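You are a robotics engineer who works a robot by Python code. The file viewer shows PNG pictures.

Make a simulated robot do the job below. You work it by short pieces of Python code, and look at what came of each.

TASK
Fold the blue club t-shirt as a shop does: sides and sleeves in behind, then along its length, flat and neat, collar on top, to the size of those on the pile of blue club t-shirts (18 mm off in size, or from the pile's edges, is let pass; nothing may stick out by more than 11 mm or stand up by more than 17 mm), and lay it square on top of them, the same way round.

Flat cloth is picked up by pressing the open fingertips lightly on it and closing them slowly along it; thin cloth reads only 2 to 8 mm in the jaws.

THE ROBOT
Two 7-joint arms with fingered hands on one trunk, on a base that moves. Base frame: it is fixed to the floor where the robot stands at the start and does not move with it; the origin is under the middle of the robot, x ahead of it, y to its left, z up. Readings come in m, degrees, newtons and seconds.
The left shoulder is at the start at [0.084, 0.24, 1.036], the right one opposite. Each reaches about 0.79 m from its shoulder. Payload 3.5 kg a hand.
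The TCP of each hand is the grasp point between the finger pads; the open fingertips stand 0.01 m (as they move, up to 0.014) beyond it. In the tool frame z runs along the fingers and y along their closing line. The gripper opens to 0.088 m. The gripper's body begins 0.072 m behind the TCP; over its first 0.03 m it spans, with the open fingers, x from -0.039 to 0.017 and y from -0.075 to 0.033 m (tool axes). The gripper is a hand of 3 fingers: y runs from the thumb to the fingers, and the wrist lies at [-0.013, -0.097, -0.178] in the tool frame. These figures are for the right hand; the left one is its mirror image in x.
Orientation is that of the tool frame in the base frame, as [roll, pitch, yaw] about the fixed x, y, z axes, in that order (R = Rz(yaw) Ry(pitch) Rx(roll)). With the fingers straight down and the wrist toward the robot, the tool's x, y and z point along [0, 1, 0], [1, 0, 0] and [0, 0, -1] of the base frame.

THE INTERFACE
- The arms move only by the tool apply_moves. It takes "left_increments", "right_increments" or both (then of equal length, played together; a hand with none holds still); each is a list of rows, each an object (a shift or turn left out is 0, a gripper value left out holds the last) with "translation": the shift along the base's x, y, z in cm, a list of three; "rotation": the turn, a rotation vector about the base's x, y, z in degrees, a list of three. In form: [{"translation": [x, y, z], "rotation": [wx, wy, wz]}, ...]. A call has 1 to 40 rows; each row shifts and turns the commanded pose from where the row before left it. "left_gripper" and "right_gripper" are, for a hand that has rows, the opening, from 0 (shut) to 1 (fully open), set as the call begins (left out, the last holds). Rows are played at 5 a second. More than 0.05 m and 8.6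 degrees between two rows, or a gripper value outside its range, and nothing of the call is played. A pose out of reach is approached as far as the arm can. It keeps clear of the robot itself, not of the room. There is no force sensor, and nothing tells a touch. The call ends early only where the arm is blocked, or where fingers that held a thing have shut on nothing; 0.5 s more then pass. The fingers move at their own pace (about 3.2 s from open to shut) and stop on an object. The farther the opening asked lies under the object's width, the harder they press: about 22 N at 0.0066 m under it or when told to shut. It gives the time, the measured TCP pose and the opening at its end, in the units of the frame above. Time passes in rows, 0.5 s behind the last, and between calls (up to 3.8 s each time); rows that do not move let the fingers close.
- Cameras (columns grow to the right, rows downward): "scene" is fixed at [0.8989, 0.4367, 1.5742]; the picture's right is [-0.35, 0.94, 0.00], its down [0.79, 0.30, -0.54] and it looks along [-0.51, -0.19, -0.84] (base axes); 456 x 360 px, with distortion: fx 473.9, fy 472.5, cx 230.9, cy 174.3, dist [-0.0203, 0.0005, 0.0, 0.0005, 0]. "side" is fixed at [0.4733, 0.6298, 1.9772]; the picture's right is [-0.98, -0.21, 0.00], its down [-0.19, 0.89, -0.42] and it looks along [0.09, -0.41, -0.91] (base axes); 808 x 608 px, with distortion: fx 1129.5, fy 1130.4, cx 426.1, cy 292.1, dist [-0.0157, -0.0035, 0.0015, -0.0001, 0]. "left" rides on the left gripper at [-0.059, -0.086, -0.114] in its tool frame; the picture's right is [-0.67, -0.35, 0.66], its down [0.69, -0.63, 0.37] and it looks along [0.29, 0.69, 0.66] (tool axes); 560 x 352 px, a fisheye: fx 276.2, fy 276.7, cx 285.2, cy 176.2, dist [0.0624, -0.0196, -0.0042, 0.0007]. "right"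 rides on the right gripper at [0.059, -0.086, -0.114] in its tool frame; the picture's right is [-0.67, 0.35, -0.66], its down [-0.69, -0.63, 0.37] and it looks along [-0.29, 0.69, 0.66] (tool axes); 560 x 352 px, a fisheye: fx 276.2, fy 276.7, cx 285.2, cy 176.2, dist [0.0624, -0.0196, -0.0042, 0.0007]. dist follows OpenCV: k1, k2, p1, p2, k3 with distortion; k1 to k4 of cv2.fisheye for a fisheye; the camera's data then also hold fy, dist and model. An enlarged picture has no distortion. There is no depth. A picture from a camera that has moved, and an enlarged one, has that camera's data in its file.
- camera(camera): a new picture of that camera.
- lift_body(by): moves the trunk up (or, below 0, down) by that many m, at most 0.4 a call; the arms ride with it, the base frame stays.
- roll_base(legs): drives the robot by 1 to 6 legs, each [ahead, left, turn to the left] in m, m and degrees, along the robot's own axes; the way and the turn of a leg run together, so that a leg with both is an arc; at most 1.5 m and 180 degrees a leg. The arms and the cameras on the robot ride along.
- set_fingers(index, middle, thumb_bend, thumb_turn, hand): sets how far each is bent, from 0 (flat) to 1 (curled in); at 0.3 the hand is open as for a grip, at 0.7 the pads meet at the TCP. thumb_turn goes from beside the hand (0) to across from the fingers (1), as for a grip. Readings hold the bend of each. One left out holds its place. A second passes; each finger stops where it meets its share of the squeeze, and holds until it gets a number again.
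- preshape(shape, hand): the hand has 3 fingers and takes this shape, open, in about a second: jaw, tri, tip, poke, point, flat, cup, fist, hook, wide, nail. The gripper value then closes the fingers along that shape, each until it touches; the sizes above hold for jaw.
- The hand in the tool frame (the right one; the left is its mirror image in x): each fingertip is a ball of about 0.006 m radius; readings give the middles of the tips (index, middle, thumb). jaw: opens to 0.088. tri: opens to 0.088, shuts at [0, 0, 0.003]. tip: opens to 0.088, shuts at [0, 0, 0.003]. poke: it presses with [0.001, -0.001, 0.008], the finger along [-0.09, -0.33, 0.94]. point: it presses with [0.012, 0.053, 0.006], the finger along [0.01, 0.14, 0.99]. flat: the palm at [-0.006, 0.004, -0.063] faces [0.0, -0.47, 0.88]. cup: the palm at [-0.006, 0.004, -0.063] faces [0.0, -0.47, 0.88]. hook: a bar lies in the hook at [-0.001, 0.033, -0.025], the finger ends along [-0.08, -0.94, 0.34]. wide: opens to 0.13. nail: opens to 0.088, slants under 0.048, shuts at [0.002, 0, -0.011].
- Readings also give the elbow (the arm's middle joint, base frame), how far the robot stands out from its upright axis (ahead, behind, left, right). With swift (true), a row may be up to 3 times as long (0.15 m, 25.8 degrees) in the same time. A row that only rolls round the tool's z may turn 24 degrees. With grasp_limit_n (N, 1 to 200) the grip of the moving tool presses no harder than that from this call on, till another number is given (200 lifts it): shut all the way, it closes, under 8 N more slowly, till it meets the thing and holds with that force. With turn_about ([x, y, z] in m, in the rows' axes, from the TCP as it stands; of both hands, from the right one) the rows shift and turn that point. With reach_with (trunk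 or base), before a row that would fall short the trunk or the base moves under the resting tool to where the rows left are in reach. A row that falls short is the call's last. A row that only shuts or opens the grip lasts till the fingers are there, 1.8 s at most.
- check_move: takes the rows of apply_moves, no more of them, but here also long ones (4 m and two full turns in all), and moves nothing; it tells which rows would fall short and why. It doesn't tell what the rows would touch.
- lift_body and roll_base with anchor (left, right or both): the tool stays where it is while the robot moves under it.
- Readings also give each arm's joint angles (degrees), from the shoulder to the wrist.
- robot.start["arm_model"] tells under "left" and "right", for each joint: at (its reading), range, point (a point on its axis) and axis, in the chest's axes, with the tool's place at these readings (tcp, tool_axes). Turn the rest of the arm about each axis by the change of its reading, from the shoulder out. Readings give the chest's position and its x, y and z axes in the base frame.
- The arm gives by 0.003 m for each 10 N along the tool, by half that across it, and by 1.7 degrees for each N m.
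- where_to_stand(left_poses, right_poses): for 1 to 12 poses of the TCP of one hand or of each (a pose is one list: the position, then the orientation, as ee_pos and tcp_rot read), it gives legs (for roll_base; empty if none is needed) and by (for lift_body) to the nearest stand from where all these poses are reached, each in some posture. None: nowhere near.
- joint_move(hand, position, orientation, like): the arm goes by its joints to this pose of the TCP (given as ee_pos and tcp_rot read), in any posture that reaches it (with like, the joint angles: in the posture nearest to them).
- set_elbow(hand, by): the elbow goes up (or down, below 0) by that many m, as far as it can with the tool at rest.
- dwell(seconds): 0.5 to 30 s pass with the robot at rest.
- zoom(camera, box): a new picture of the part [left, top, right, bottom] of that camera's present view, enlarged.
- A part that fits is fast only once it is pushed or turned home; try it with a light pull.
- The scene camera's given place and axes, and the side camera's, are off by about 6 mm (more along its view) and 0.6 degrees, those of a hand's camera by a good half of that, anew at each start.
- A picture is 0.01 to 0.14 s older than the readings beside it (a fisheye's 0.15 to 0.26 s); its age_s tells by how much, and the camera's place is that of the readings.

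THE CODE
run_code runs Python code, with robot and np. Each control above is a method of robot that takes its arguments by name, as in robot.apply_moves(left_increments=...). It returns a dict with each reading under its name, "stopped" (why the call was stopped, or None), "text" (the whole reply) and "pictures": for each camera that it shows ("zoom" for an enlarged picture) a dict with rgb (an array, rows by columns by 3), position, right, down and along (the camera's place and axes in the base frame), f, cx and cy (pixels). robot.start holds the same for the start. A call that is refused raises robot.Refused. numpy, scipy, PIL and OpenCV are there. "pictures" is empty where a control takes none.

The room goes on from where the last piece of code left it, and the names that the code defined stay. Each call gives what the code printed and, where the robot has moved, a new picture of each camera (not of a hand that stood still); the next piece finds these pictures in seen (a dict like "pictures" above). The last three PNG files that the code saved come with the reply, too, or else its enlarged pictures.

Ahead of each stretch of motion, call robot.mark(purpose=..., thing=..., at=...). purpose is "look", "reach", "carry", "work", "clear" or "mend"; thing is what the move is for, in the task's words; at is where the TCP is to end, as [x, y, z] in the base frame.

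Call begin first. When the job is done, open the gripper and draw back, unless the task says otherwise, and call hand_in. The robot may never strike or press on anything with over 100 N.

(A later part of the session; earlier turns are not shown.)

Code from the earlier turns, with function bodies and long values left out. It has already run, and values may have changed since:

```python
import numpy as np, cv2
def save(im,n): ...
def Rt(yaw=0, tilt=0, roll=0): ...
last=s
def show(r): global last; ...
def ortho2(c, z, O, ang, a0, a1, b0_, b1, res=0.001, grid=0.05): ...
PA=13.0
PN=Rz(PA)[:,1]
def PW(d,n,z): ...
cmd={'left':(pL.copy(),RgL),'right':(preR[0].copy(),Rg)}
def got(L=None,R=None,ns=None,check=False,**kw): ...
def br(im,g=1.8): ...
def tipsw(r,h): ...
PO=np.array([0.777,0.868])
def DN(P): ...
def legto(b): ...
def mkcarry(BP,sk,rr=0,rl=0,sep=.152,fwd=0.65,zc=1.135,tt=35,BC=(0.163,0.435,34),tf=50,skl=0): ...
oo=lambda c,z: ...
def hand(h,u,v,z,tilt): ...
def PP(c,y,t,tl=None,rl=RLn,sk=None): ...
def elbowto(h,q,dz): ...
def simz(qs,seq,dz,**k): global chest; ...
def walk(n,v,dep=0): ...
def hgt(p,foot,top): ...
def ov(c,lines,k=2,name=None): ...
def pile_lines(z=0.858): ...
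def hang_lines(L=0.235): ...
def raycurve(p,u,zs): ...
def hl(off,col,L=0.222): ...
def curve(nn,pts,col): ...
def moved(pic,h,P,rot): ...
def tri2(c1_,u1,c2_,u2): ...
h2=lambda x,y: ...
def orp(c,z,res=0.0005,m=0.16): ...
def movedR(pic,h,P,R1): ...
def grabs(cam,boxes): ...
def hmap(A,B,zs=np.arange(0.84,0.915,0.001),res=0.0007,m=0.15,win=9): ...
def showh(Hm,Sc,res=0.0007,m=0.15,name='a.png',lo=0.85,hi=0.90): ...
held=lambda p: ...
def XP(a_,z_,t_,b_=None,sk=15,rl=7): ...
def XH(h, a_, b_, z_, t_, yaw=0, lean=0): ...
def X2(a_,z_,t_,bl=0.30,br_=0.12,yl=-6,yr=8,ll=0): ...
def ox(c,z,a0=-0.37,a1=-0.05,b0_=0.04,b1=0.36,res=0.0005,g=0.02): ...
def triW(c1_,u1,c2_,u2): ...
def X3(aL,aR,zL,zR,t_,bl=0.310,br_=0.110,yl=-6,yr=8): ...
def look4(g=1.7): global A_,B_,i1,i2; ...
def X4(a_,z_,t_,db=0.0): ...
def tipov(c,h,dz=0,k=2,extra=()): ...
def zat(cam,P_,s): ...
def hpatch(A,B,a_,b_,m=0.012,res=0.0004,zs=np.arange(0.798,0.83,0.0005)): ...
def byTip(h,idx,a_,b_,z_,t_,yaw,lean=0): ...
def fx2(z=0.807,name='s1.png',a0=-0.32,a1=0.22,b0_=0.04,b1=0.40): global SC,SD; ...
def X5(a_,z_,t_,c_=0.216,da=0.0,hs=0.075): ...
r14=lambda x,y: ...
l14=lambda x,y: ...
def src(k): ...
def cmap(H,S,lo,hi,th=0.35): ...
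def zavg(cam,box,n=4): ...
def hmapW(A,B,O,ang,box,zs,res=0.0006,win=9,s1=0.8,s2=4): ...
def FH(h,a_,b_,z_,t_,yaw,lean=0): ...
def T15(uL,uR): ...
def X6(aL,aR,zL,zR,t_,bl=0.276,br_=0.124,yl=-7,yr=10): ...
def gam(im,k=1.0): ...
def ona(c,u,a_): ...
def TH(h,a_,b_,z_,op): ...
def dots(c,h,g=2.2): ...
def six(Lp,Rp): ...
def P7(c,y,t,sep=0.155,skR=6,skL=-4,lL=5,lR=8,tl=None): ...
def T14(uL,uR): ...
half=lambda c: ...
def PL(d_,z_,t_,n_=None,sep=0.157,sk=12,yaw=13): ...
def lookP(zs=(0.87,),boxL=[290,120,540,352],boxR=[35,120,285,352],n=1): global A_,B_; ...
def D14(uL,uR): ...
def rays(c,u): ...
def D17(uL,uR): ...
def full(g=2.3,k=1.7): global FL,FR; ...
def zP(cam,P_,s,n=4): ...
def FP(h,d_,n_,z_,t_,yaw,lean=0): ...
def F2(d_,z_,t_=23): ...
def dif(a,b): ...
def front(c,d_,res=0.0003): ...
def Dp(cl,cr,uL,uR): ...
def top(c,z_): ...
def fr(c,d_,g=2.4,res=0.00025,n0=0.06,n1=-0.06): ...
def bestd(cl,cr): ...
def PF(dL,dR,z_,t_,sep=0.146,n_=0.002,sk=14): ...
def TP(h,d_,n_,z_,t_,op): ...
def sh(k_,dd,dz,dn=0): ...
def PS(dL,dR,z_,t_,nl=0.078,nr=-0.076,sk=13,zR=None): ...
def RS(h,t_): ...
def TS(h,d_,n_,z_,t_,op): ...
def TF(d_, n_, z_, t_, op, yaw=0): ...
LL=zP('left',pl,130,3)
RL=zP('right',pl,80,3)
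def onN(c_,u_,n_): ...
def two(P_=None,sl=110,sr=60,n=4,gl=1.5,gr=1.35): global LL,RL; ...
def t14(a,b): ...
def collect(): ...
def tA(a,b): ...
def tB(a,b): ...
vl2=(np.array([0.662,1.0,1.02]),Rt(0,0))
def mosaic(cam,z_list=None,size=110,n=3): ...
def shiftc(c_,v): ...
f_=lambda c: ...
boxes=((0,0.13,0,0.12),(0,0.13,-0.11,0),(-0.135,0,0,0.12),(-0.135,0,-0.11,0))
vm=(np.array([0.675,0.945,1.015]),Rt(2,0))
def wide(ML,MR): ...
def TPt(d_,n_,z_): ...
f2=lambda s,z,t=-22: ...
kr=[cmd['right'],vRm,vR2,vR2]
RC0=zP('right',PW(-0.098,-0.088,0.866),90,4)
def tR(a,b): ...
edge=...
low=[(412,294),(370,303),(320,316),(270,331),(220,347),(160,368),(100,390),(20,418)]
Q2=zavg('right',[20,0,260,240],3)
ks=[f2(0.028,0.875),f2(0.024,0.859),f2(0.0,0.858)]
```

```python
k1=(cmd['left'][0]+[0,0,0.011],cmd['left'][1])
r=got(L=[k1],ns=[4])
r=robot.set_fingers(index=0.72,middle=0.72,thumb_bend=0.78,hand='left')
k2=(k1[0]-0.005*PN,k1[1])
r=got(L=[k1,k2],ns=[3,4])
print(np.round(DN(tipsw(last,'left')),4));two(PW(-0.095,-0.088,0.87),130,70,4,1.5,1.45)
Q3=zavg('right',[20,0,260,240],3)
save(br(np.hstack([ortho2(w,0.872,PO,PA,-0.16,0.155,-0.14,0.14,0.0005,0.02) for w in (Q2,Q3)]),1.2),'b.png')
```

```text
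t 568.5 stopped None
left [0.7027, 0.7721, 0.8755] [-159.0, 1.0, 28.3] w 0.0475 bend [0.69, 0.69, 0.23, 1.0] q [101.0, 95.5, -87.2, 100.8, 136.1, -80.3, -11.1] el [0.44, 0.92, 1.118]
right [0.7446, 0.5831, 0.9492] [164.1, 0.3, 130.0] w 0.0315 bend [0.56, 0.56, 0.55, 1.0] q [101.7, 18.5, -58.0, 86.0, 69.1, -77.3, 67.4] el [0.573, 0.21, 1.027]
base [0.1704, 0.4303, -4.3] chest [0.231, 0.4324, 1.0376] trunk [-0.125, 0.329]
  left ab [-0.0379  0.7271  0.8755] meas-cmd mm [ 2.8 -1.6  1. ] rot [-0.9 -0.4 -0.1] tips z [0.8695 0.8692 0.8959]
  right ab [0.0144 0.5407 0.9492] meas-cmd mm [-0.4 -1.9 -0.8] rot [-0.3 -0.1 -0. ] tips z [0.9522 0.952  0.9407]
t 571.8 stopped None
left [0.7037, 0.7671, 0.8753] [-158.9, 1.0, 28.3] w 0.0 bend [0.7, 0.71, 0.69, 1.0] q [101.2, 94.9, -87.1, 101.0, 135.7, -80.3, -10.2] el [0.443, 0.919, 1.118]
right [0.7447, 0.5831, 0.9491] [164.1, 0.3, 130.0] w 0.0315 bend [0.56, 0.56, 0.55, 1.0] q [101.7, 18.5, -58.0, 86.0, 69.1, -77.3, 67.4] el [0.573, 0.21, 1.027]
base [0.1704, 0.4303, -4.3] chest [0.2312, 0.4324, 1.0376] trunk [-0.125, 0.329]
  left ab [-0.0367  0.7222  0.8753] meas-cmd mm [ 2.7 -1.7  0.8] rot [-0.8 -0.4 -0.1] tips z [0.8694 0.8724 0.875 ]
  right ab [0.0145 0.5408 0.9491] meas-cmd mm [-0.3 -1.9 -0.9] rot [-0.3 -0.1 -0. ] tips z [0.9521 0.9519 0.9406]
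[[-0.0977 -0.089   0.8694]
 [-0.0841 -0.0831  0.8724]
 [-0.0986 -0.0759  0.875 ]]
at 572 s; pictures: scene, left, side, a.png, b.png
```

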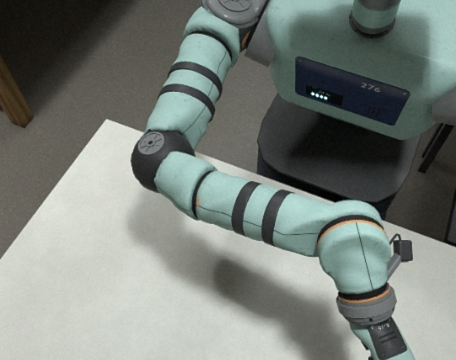

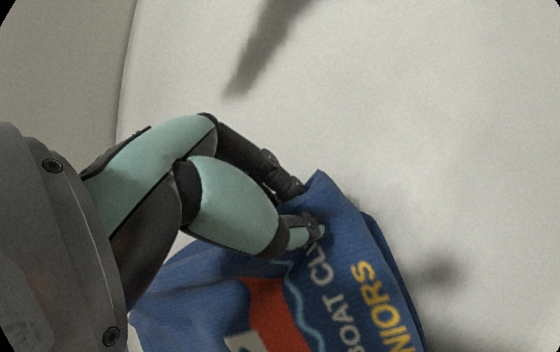

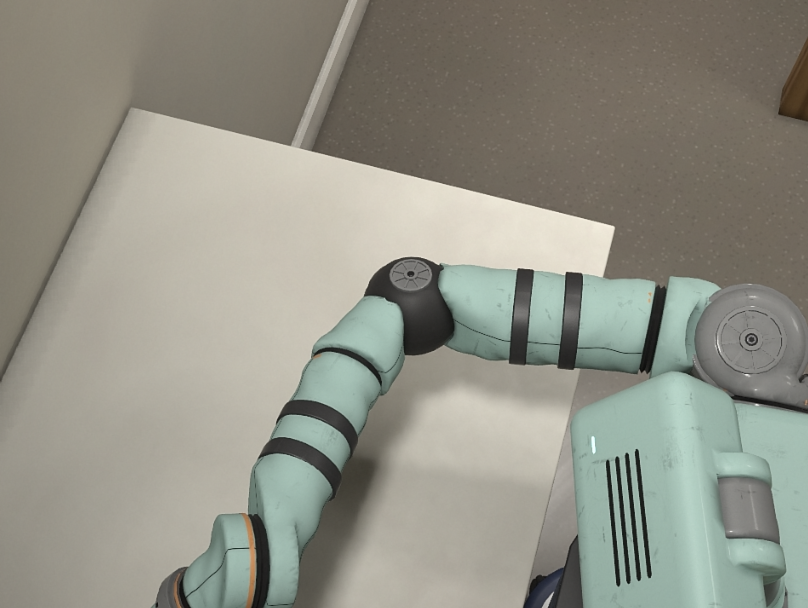

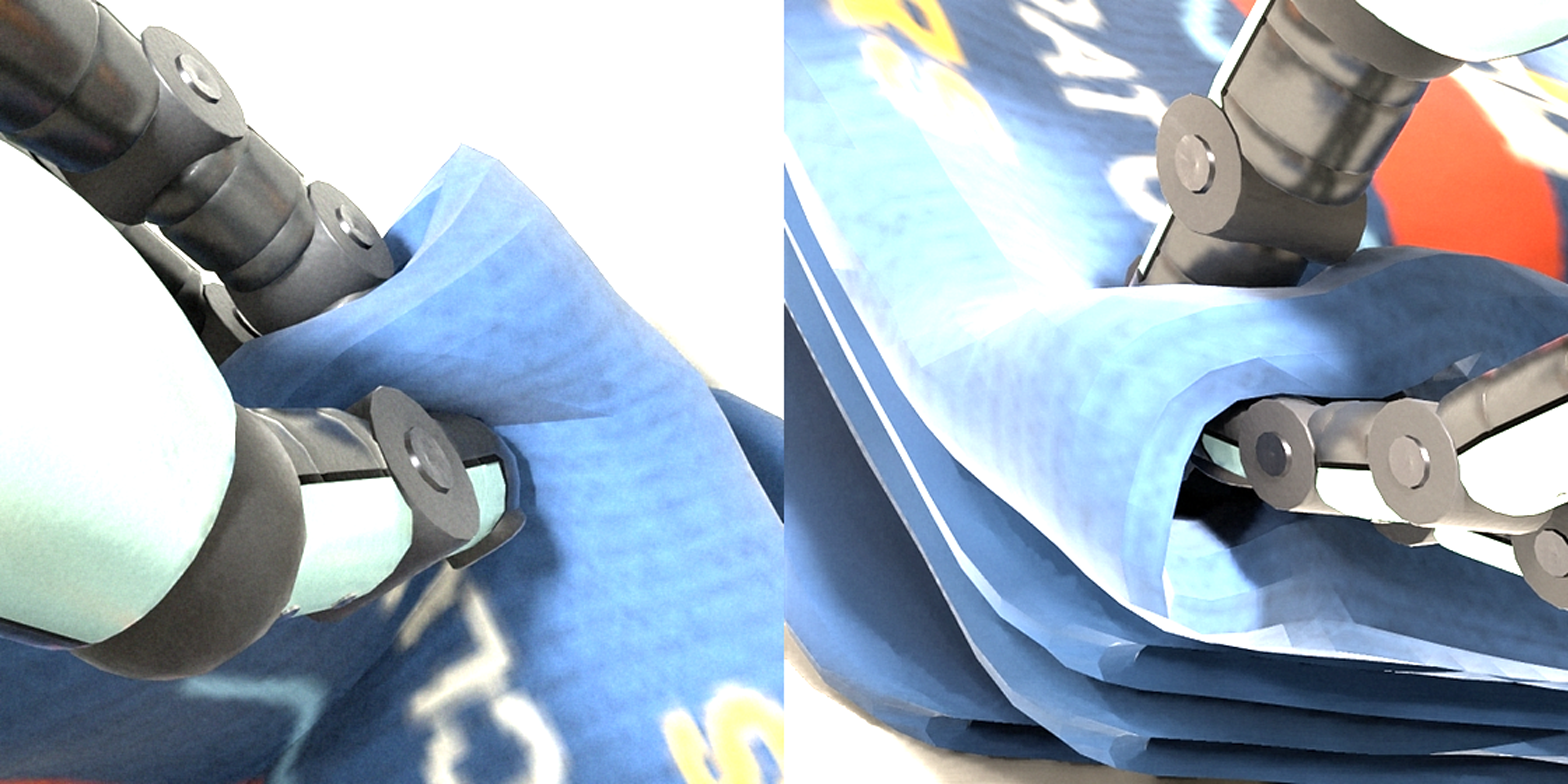

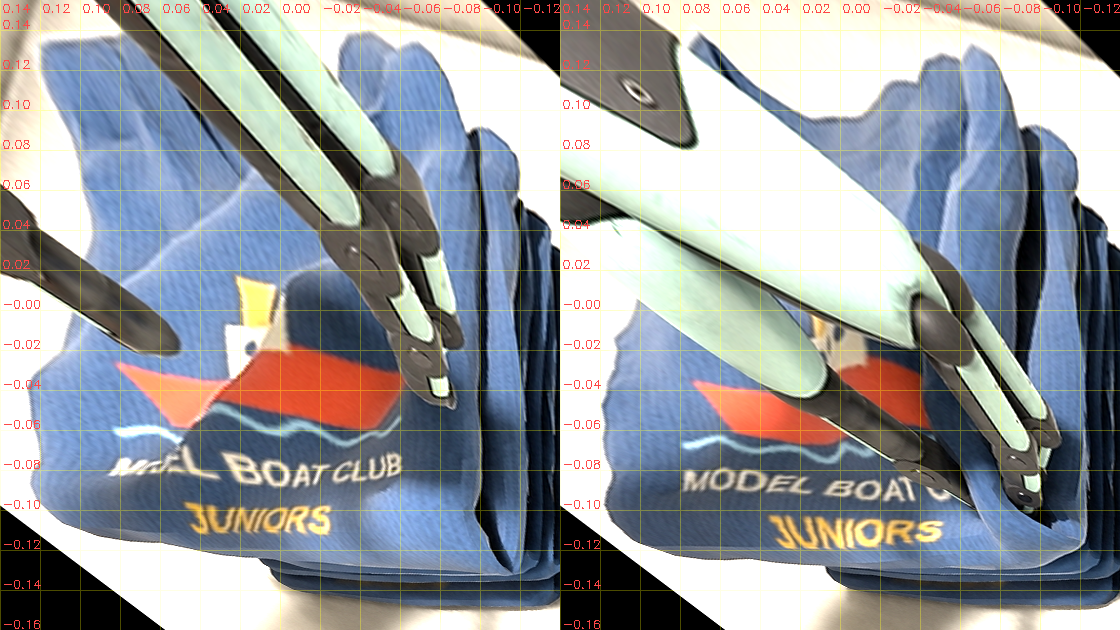

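```python
print('kink',t14((463,145),(1168,632)))
S13=zP('right',PW(-0.1,0.09,0.868),70,3)
def trk(c0,c1,P_,z=0.872,half=0.012):
    d_,n_=P_;a=ortho2(c0,z,PO,PA,d_-half,d_+half,n_-half,n_+half,0.0004,0);b=ortho2(c1,z,PO,PA,d_-half-0.02,d_+half+0.02,n_-half-0.025,n_+half+0.025,0.0004,0)
    m=cv2.matchTemplate(b,a,cv2.TM_CCOEFF_NORMED);_,v,_,l=cv2.minMaxLoc(m);return round(v,2),round(0.02-l[1]*0.0004,4),round(0.025-l[0]*0.0004,4)
for P_ in ((-0.105,0.035),(-0.105,0.0),(-0.03,0.075),(-0.06,0.075),(-0.08,0.02)): print(P_,trk(Q2,Q3,P_))
save(cv2.resize(np.hstack([br(Q2['rgb'],1.3),br(Q3['rgb'],1.3)]),None,fx=1.4,fy=1.4,interpolation=cv2.INTER_CUBIC),'a.png')
```

```text
kink (array([-0.1076, -0.1094,  0.8579]), np.float64(2.2))
(-0.105, 0.035) (0.63, -0.0064, -0.011)
(-0.105, 0.0) (0.64, -0.0076, 0.0114)
(-0.03, 0.075) (0.9, -0.0084, -0.0074)
(-0.06, 0.075) (0.77, -0.006, -0.0022)
(-0.08, 0.02) (0.41, -0.0076, 0.0246)
at 572 s; pictures: a.png
```

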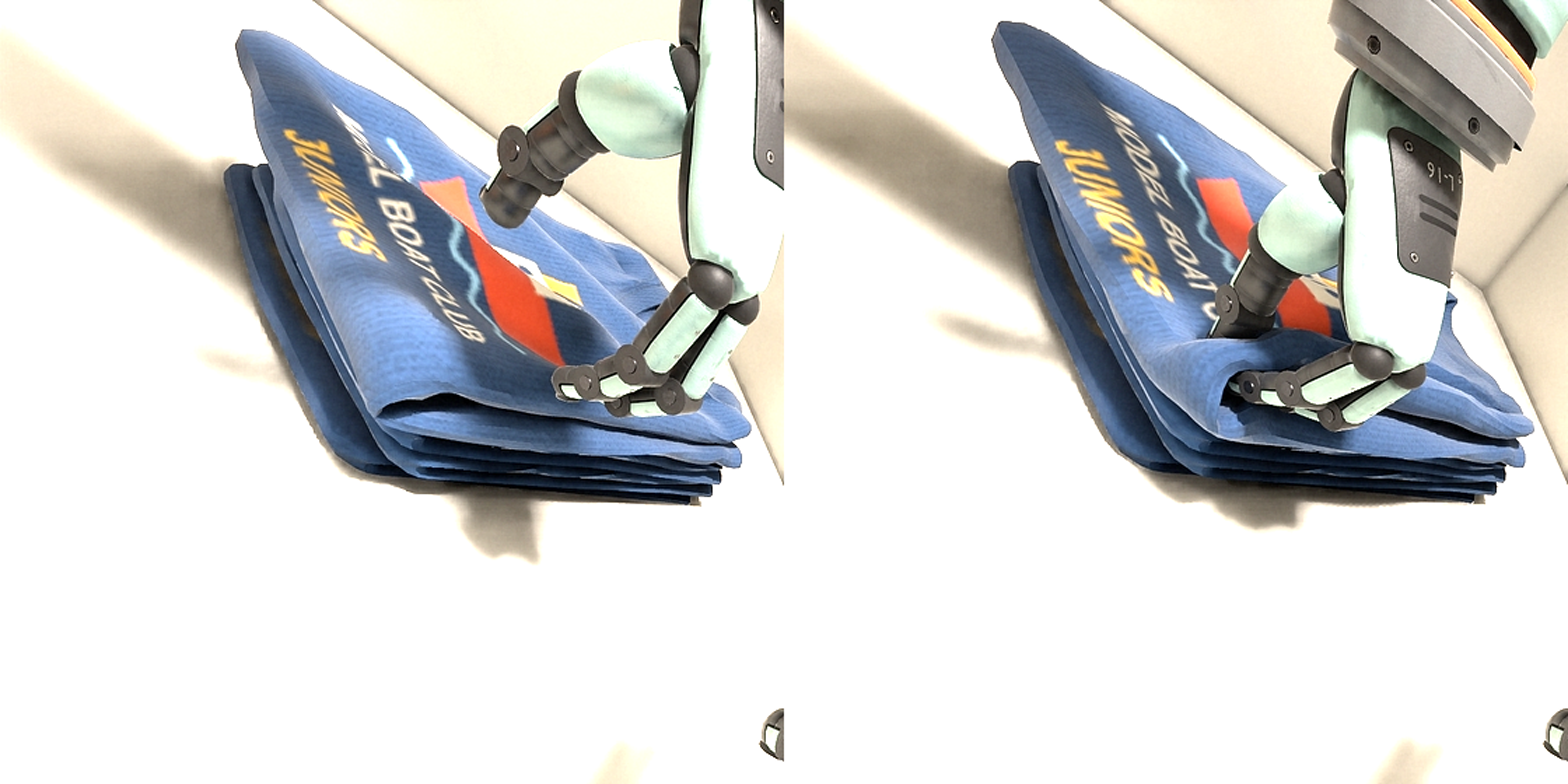

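```python
k3=(cmd['left'][0]+0.006*PN+[0,0,-0.009],cmd['left'][1])
r=got(L=[k3],ns=[5])
robot.mark(purpose='clear',thing='right side of the blue club t-shirt',at=[float(x) for x in f2(0.03,0.92)[0]])
r=robot.set_fingers(index=0.69,middle=0.69,thumb_bend=0.25,hand='left');show(r)
two(PW(-0.095,-0.088,0.87),130,70,3,1.5,1.45)
```

```text
t 573.6 stopped None
left [0.7025, 0.7733, 0.8668] [-158.9, 1.0, 28.3] w 0.0 bend [0.7, 0.71, 0.69, 1.0] q [99.8, 95.3, -87.2, 100.9, 135.1, -78.9, -11.9] el [0.441, 0.92, 1.116]
right [0.7451, 0.5836, 0.9493] [164.1, 0.3, 130.0] w 0.0315 bend [0.56, 0.56, 0.55, 1.0] q [101.8, 18.3, -58.0, 85.7, 69.1, -77.2, 67.3] el [0.573, 0.211, 1.027]
base [0.1704, 0.4303, -4.3] chest [0.2311, 0.4323, 1.0376] trunk [-0.125, 0.329]
  left ab [-0.0382  0.7283  0.8668] meas-cmd mm [ 2.8 -1.3  1.3] rot [-0.8 -0.4 -0.1] tips z [0.8609 0.8639 0.8665]
  right ab [0.0149 0.5413 0.9493] meas-cmd mm [ 0.1 -1.4 -0.7] rot [-0.3 -0.1 -0. ] tips z [0.9523 0.9521 0.9408]
t 575.1 stopped None
left [0.7025, 0.7733, 0.8667] [-158.9, 1.0, 28.3] w 0.0399 bend [0.68, 0.7, 0.34, 1.0] q [99.8, 95.3, -87.2, 100.9, 135.1, -78.9, -11.9] el [0.441, 0.92, 1.116]
right [0.7452, 0.5837, 0.9493] [164.1, 0.3, 130.0] w 0.0315 bend [0.56, 0.56, 0.55, 1.0] q [101.8, 18.3, -58.0, 85.7, 69.1, -77.2, 67.3] el [0.573, 0.211, 1.027]
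base [0.1704, 0.4303, -4.3] chest [0.2311, 0.4324, 1.0376] trunk [-0.125, 0.329]
at 575 s; pictures: scene, left, side, a.png
```

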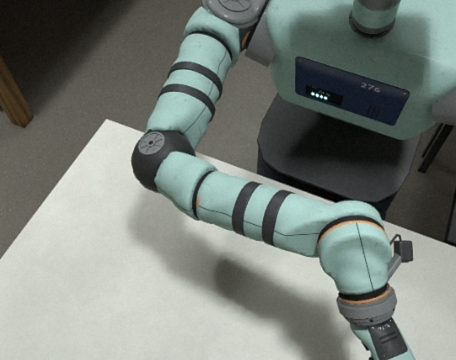

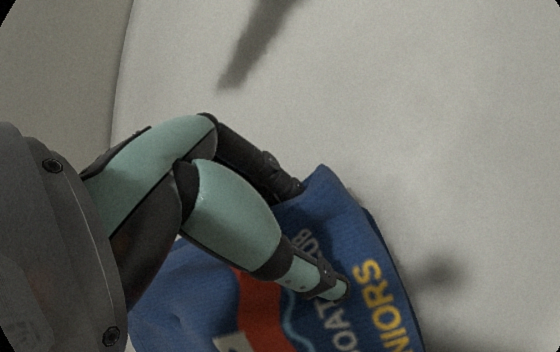

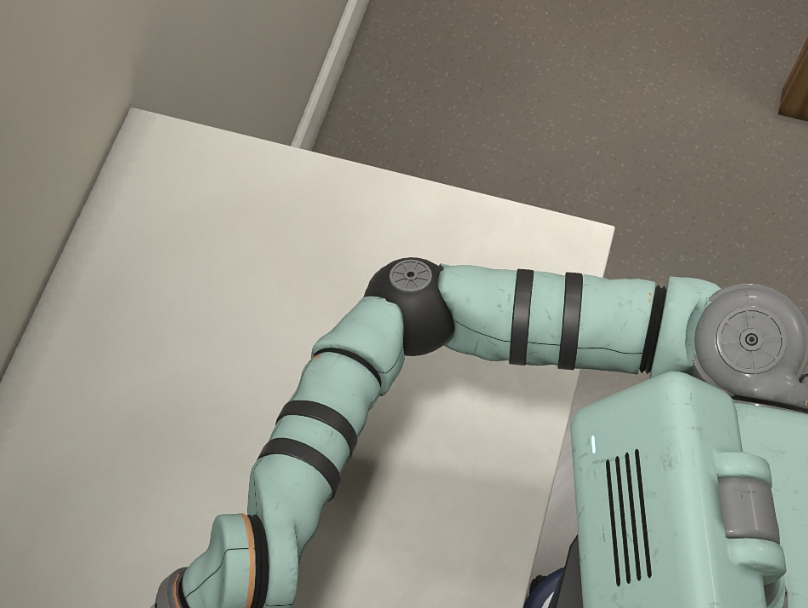

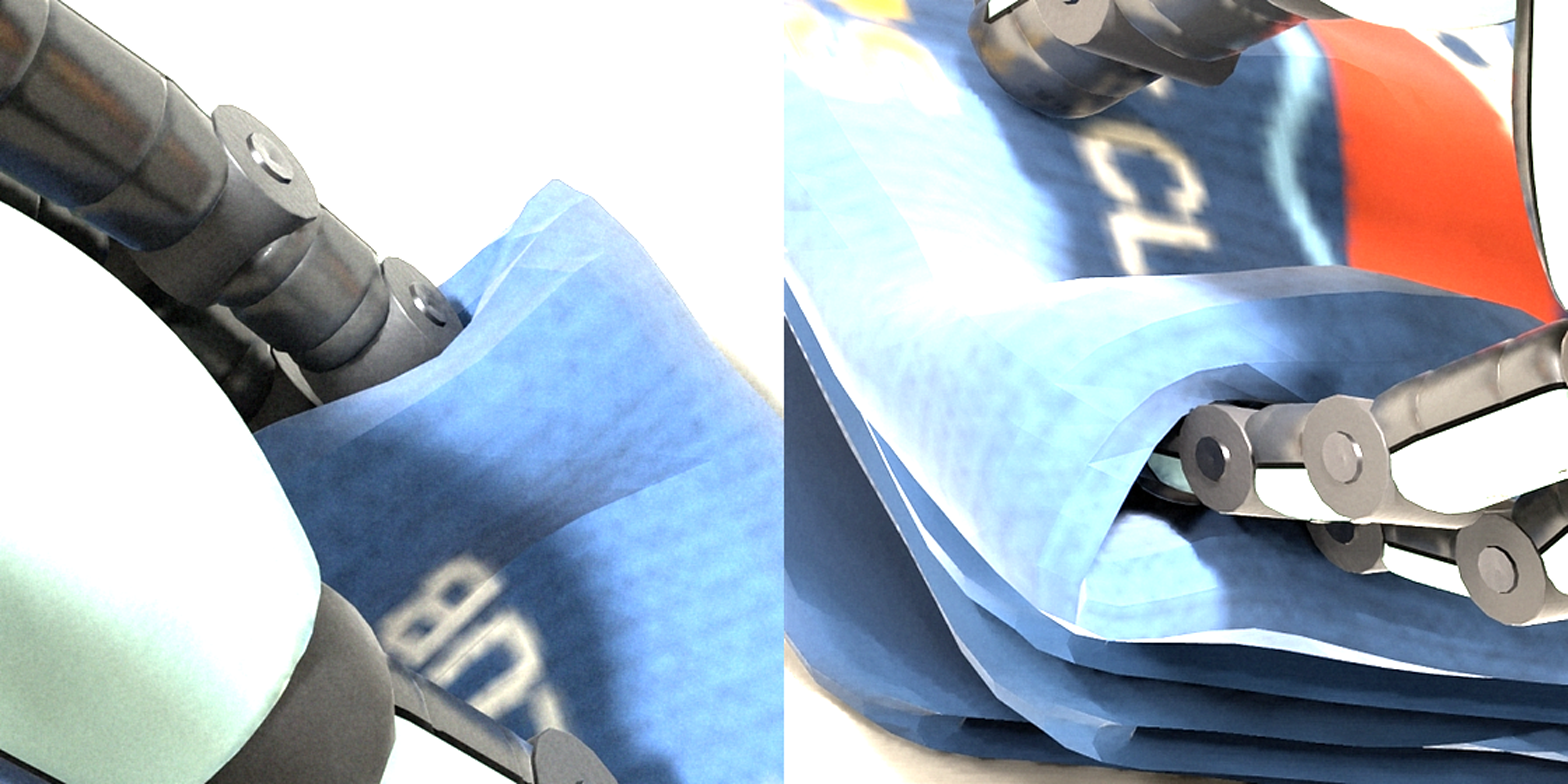

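```python
ks=[f2(0.014,0.8585),f2(0.032,0.861),f2(0.036,0.925,-18)]
r=got(L=ks,ns=[5,4,6])
two(PW(-0.098,-0.088,0.866),130,70,4,1.4,1.35)
Q4=zavg('right',[20,0,260,240],3)
save(np.hstack([cv2.resize(br(Q4['rgb'],1.3),(630,630)),br(ortho2(Q4,0.872,PO,PA,-0.16,0.155,-0.14,0.14,0.0005,0.02),1.2)[:630]]),'b.png')
```

```text
t 578.7 stopped None
left [0.7194, 0.7411, 0.9312] [-162.9, 1.0, 28.2] w 0.0458 bend [0.68, 0.7, 0.34, 1.0] q [107.5, 92.9, -85.1, 97.7, 141.8, -85.6, -6.7] el [0.452, 0.91, 1.131]
right [0.7451, 0.5837, 0.9493] [164.1, 0.3, 130.0] w 0.0315 bend [0.56, 0.56, 0.55, 1.0] q [101.7, 18.3, -58.1, 85.6, 69.0, -77.1, 67.2] el [0.573, 0.211, 1.027]
base [0.1704, 0.4303, -4.3] chest [0.2307, 0.4324, 1.0384] trunk [-0.125, 0.329]
  left ab [-0.0195  0.6971  0.9312] meas-cmd mm [ 2.8 -1.1  1.1] rot [-0.8 -0.4 -0.1] tips z [0.9254 0.9264 0.9473]
  right ab [0.0149 0.5414 0.9493] meas-cmd mm [ 0.1 -1.3 -0.7] rot [-0.3 -0.1 -0. ] tips z [0.9523 0.9521 0.9408]
at 579 s; pictures: scene, left, side, a.png, b.png
```

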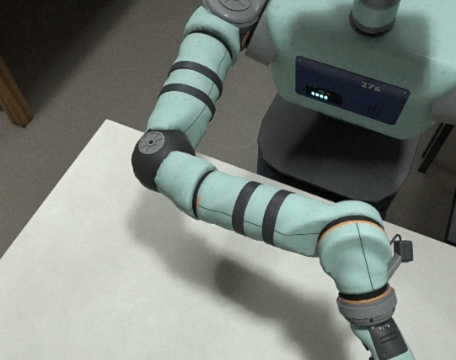

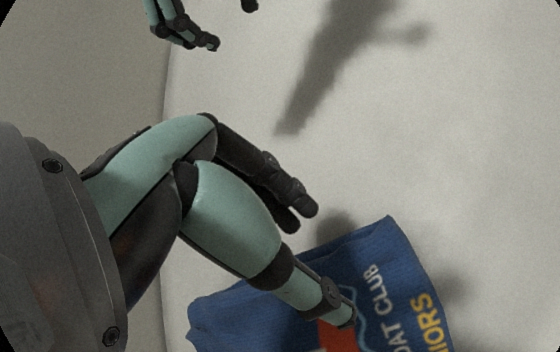

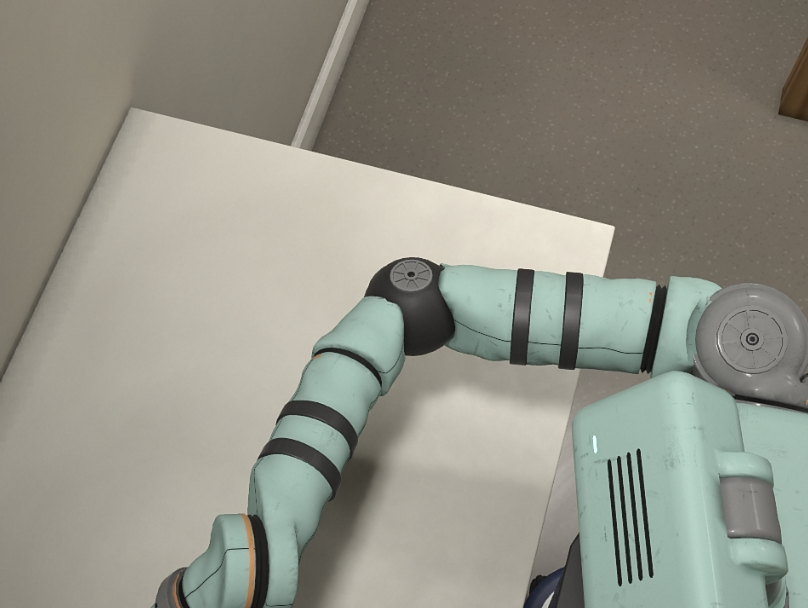

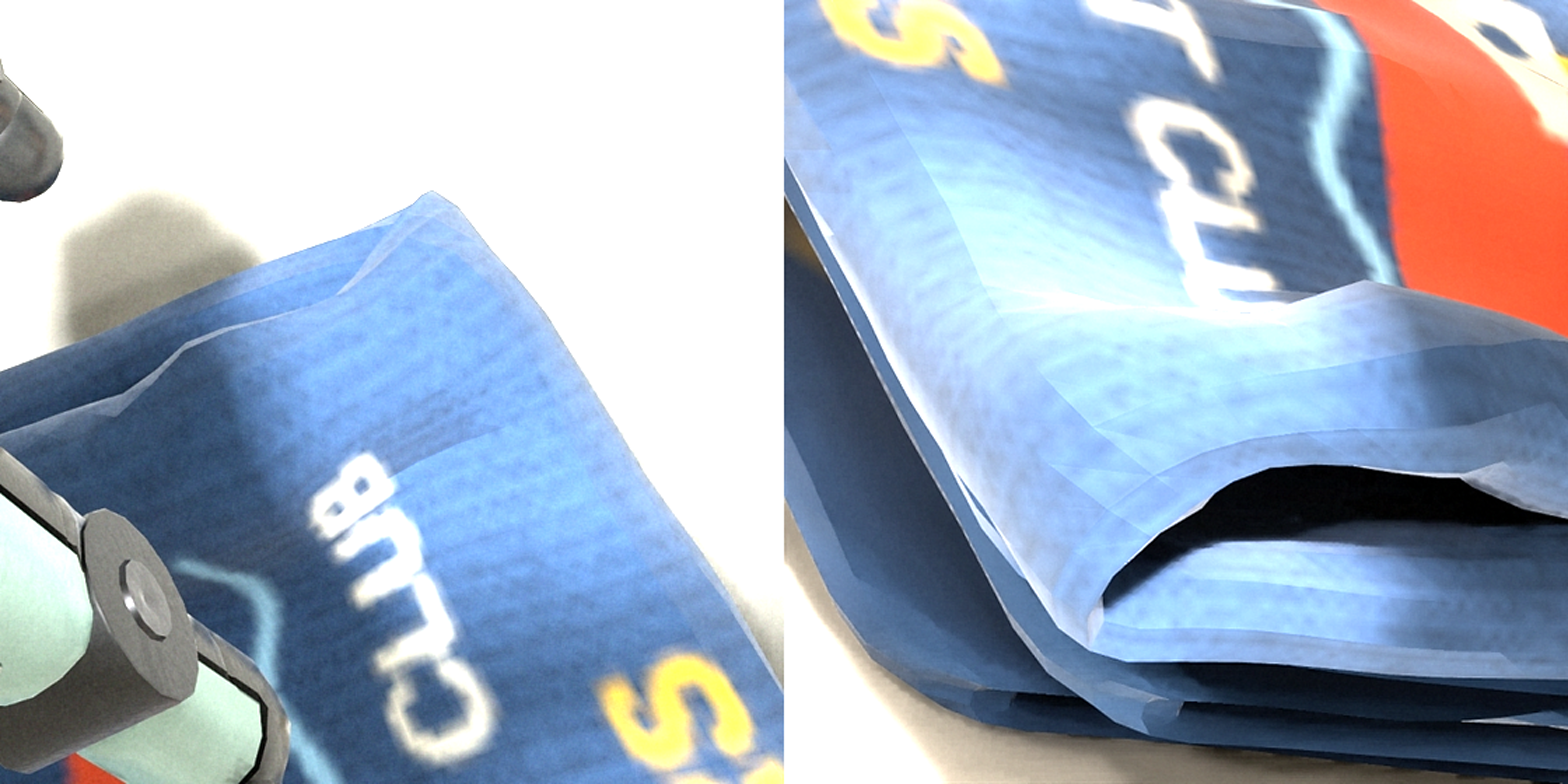

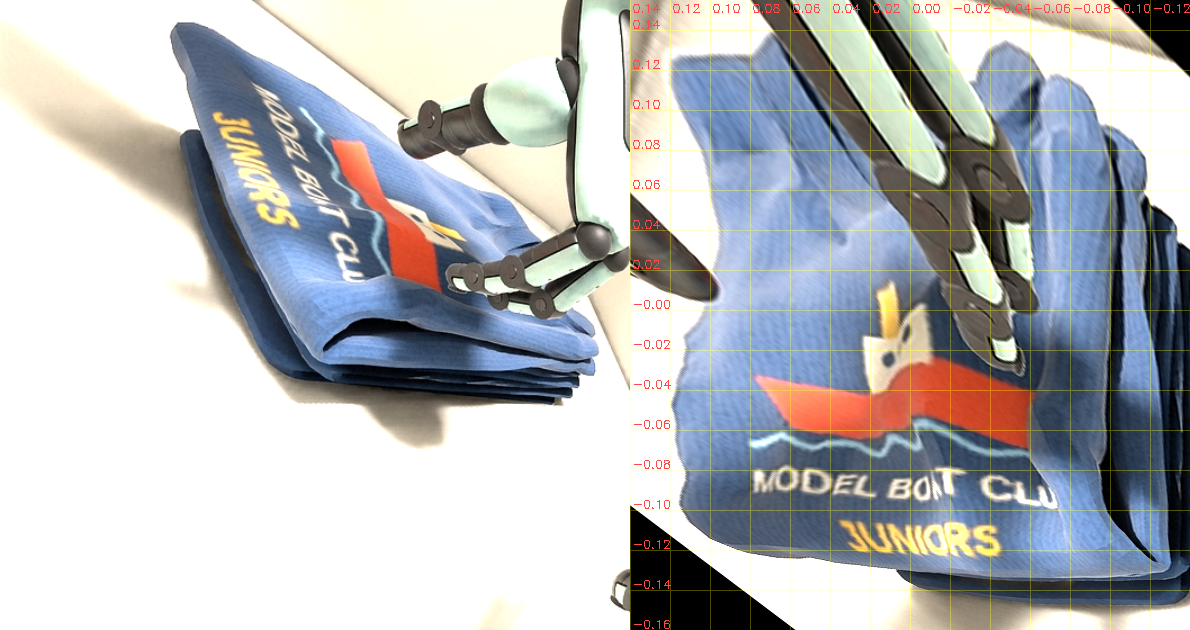

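```python
print('kink',t14((432,190),(1095,652)))
low=[(390,218),(350,233),(310,249),(270,263),(230,279),(190,294),(150,310),(110,327),(60,347),(10,368)]
for b in [(1150,655),(1250,655),(1350,660),(1450,665),(1540,668)]:
    print('low',b,min([(float(t14(a,b)[1]),a,t14(a,b)[0].tolist()) for a in low]))
print('arch',t14((338,292),(1215,495)),t14((185,343),(1462,476)),t14((280,313),(1290,466)))
print('ridge',t14((350,480),(1366,281)),t14((280,400),(1366,281)),t14((260,450),(1366,281)),t14((300,470),(1366,281)))
print('C',t14((440,740),(1160,105)),'S',t14((610,690),(1000,80)))
```

```text
kink (array([-0.1141, -0.1057,  0.8454]), np.float64(2.4))
low (1150, 655) (1.3, (390, 218), [-0.1071, -0.1044, 0.844])
low (1250, 655) (1.1, (310, 249), [-0.0953, -0.1043, 0.8453])
low (1350, 660) (2.9, (230, 279), [-0.0829, -0.1045, 0.8463])
low (1450, 665) (2.0, (190, 294), [-0.0742, -0.1056, 0.8487])
low (1540, 668) (0.1, (110, 327), [-0.0607, -0.1054, 0.8496])
arch (array([-0.1009, -0.0951,  0.8626]), np.float64(2.2)) (array([-0.0795, -0.0964,  0.8743]), np.float64(1.5)) (array([-0.0943, -0.0947,  0.8689]), np.float64(3.2))
ridge (array([-0.0913, -0.0751,  0.8839]), np.float64(10.5)) (array([-0.0931, -0.0845,  0.8906]), np.float64(2.4)) (array([-0.0882, -0.0796,  0.8868]), np.float64(0.1)) (array([-0.089 , -0.0768,  0.8848]), np.float64(4.6))
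C (array([-0.0918, -0.0421,  0.8755]), np.float64(2.0)) S (array([-0.1098, -0.0427,  0.8725]), np.float64(2.7))
at 579 s; pictures: none, as the robot has not moved
```

```python
km=(np.array([0.685,0.84,1.0]),Rt(-28,-8))
robot.mark(purpose='look',thing='blue club t-shirt on the pile',at=[float(x) for x in vl2[0]])
r=got(L=[km,vm],ns=[8,8],left_gripper=0.55)
T3=zavg('left',[280,80,540,340],4);ML1=mosaic('left',size=110,n=6)
r=got(L=[vl2],ns=[5])
T4=zavg('left',[300,60,560,320],4);ML2=mosaic('left',size=110,n=6)
Q5=zavg('right',[20,0,260,240],4)
save(br(np.hstack([ortho2(T3,0.872,PO,PA,-0.16,0.155,-0.14,0.14,0.00035,0.02),ortho2(T4,0.858,PO,PA,-0.16,0.155,-0.14,0.14,0.00035,0.02)]),1.25),'b.png')
save(cv2.resize(np.hstack([br(T4['rgb'],1.25),br(Q5['rgb'],1.3)]),None,fx=1.4,fy=1.4,interpolation=cv2.INTER_CUBIC),'a.png')
```

```text
t 582.3 stopped None
left [0.6772, 0.9441, 1.0156] [179.2, 0.2, 91.7] w 0.0485 bend [0.48, 0.48, 0.48, 1.0] q [109.9, 124.3, -83.3, 99.6, 123.9, -74.6, 28.0] el [0.292, 0.948, 1.132]
right [0.7451, 0.5837, 0.9493] [164.1, 0.3, 130.0] w 0.0315 bend [0.56, 0.56, 0.55, 1.0] q [101.6, 18.3, -58.1, 85.6, 69.0, -77.0, 67.1] el [0.573, 0.211, 1.027]
base [0.1704, 0.4303, -4.3] chest [0.2301, 0.4329, 1.0383] trunk [-0.125, 0.329]
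  left ab [-0.073   0.8974  1.0156] meas-cmd mm [ 2.2 -0.9  0.6] rot [-0.2 -0.8 -0.3] tips z [1.0133 1.0123 1.0129]
  right ab [0.0149 0.5414 0.9493] meas-cmd mm [ 0.1 -1.3 -0.7] rot [-0.3 -0.1 -0. ] tips z [0.9523 0.9521 0.9408]
t 583.7 stopped None
left [0.6647, 0.9988, 1.0207] [179.1, 0.0, 90.1] w 0.0485 bend [0.48, 0.48, 0.48, 1.0] q [109.8, 125.1, -85.0, 89.0, 131.0, -76.4, 14.1] el [0.288, 0.948, 1.131]
right [0.745, 0.5837, 0.9494] [164.1, 0.3, 130.0] w 0.0315 bend [0.56, 0.56, 0.55, 1.0] q [101.6, 18.4, -58.0, 85.6, 69.0, -77.0, 67.1] el [0.573, 0.21, 1.027]
base [0.1704, 0.4303, -4.3] chest [0.23, 0.4329, 1.0383] trunk [-0.125, 0.329]
  left ab [-0.0885  0.9513  1.0207] meas-cmd mm [ 2.7 -1.2  0.7] rot [ 0.  -0.9  0.1] tips z [1.0185 1.0175 1.0179]
  right ab [0.0148 0.5414 0.9494] meas-cmd mm [ 0.  -1.3 -0.6] rot [-0.3 -0.1 -0. ] tips z [0.9524 0.9522 0.9409]
at 584 s; pictures: scene, left, side, b.png, a.png
```

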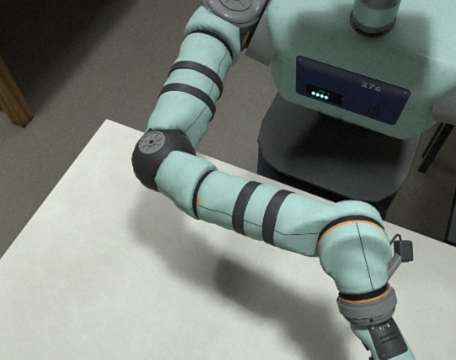

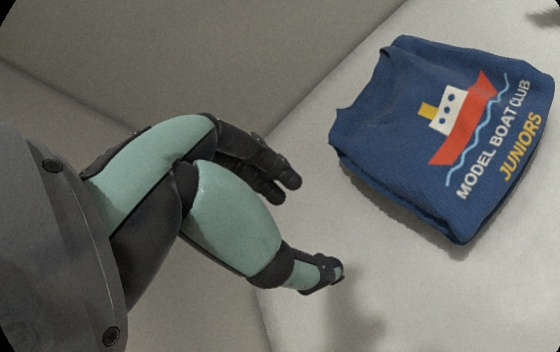

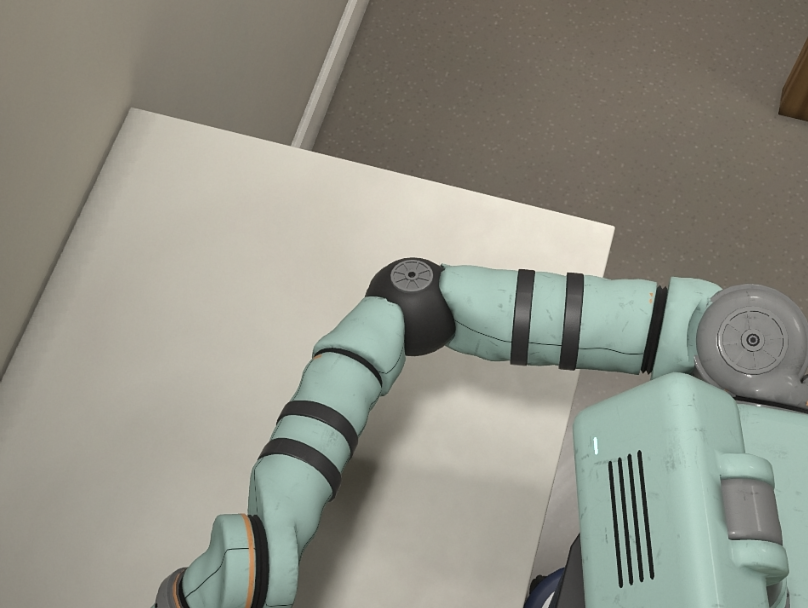

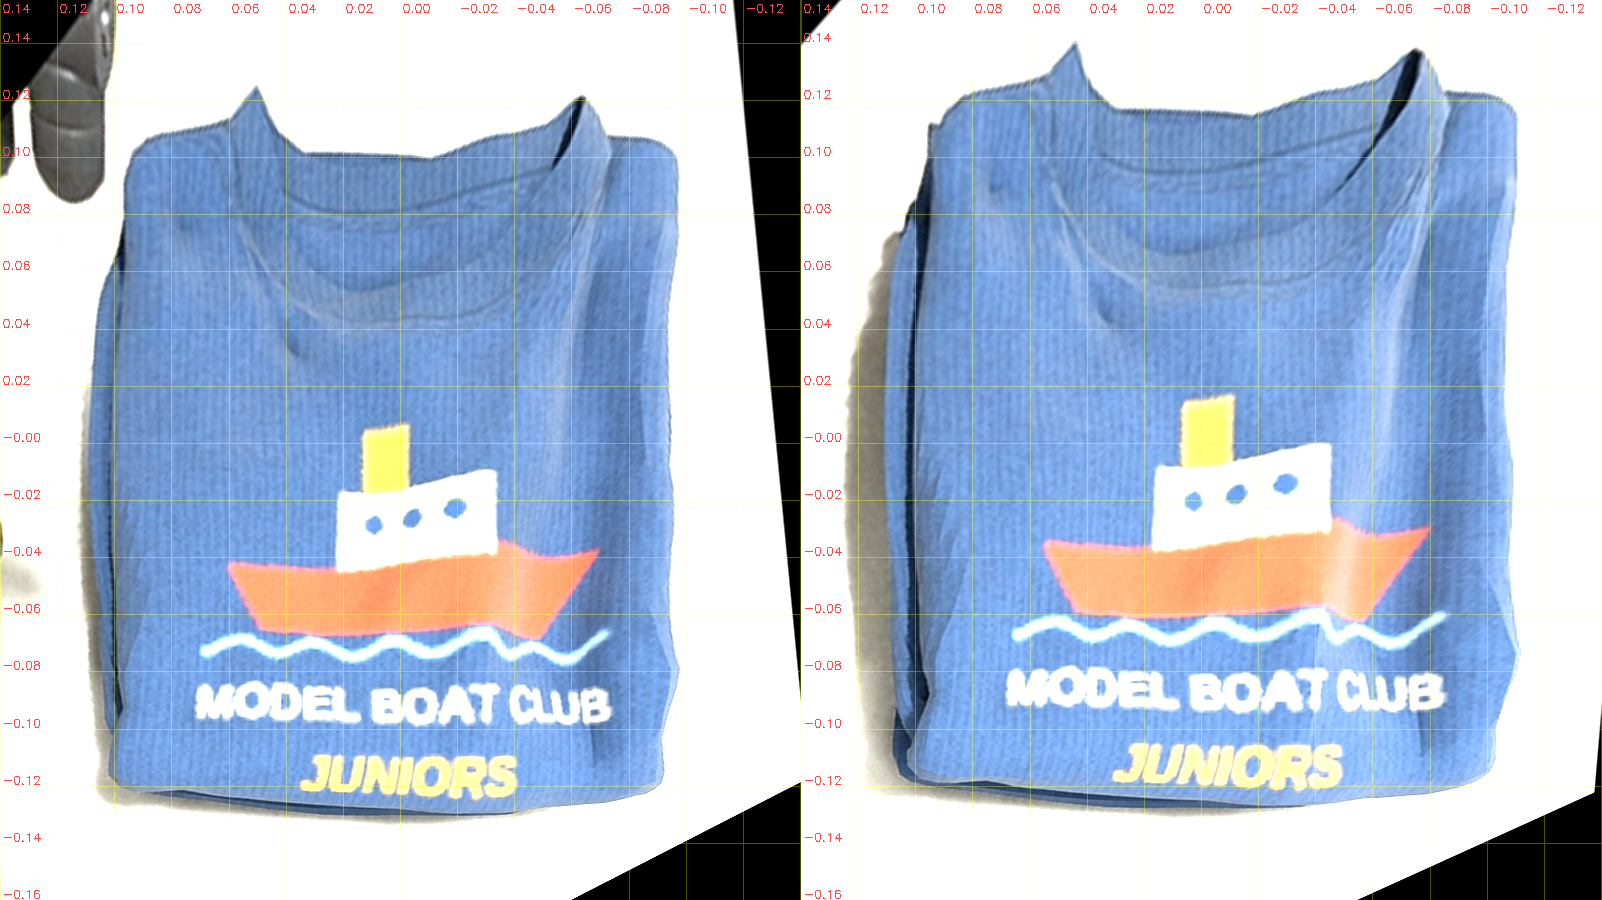

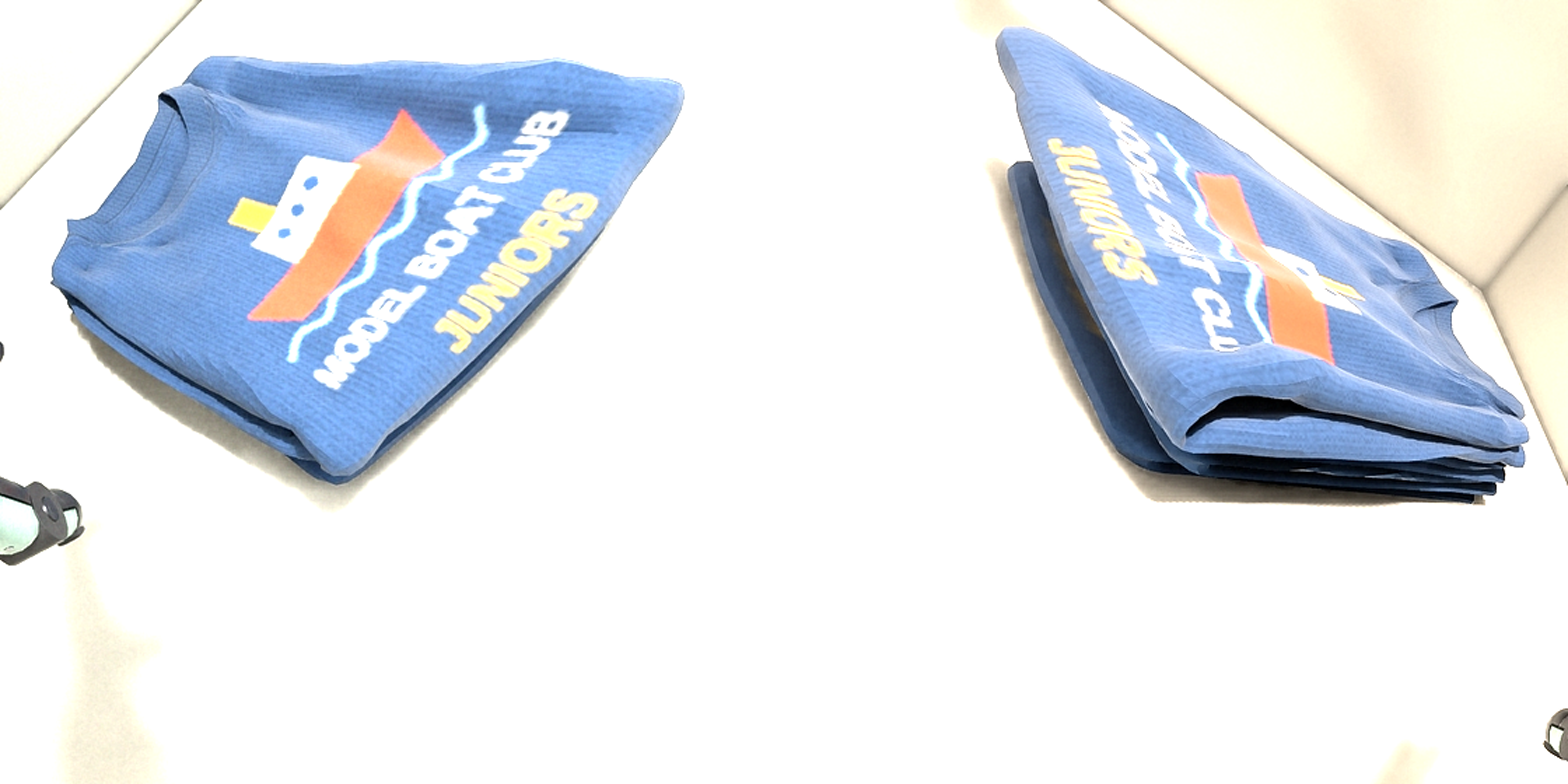

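```python
def dense(MA,MB,rng=0.0016,st=0.0004,win=8):
    bl=np.array(MA[0]['position'])-np.array(MB[0]['position']);tiles=[]
    for i,bx in enumerate(boxes):
        C_=PW((bx[0]+bx[1])/2,(bx[2]+bx[3])/2,0.875);nn=np.cross(bl,C_-np.array(MB[i]['position']));nn/=np.linalg.norm(nn);res_=[]
        for e_ in np.arange(-rng,rng+1e-6,st):
            H_,S_=hmapW(f_(shiftc(MA[i],e_*nn)),f_(MB[i]),PO,PA,bx,np.arange(0.855,0.9,0.002),res=0.0005,win=win);res_.append((round(float(np.mean(S_)),3),round(float(e_),4)))
        e_=max(res_)[1];print(i,max(res_))
        tiles.append(hmapW(f_(shiftc(MA[i],e_*nn)),f_(MB[i]),PO,PA,bx,np.arange(0.85,0.9,0.001),res=0.0005,win=win))
    return [np.vstack([np.hstack([tiles[0][j],tiles[1][j]]),np.hstack([tiles[2][j],tiles[3][j]])]) for j in (0,1)]
Hd,Sd=dense(ML1,ML2)
MR=mosaic('right',size=110,n=6);Hw,Sw=wide(ML1,MR)
save(np.hstack([cmap(Hd,Sd,0.855,0.895,0.3),cmap(Hw,Sw,0.855,0.895,0.35)]),'a.png')
print(np.percentile(Hd[Sd>0.45],[5,25,50,75,95,99]));m_=(Sd>0.55)&(Sw>0.55);print(np.median((Hd-Hw)[m_]))
```

```text
0 (0.721, -0.0)
1 (0.803, -0.0)
2 (0.798, -0.0)
3 (0.831, 0.0004)
0 (0.337, -0.0033)
1 (0.331, -0.0033)
2 (0.424, -0.0026)
3 (0.386, -0.0026)
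[0.86  0.872 0.877 0.881 0.888 0.9  ]
0.0
at 584 s; pictures: a.png
```

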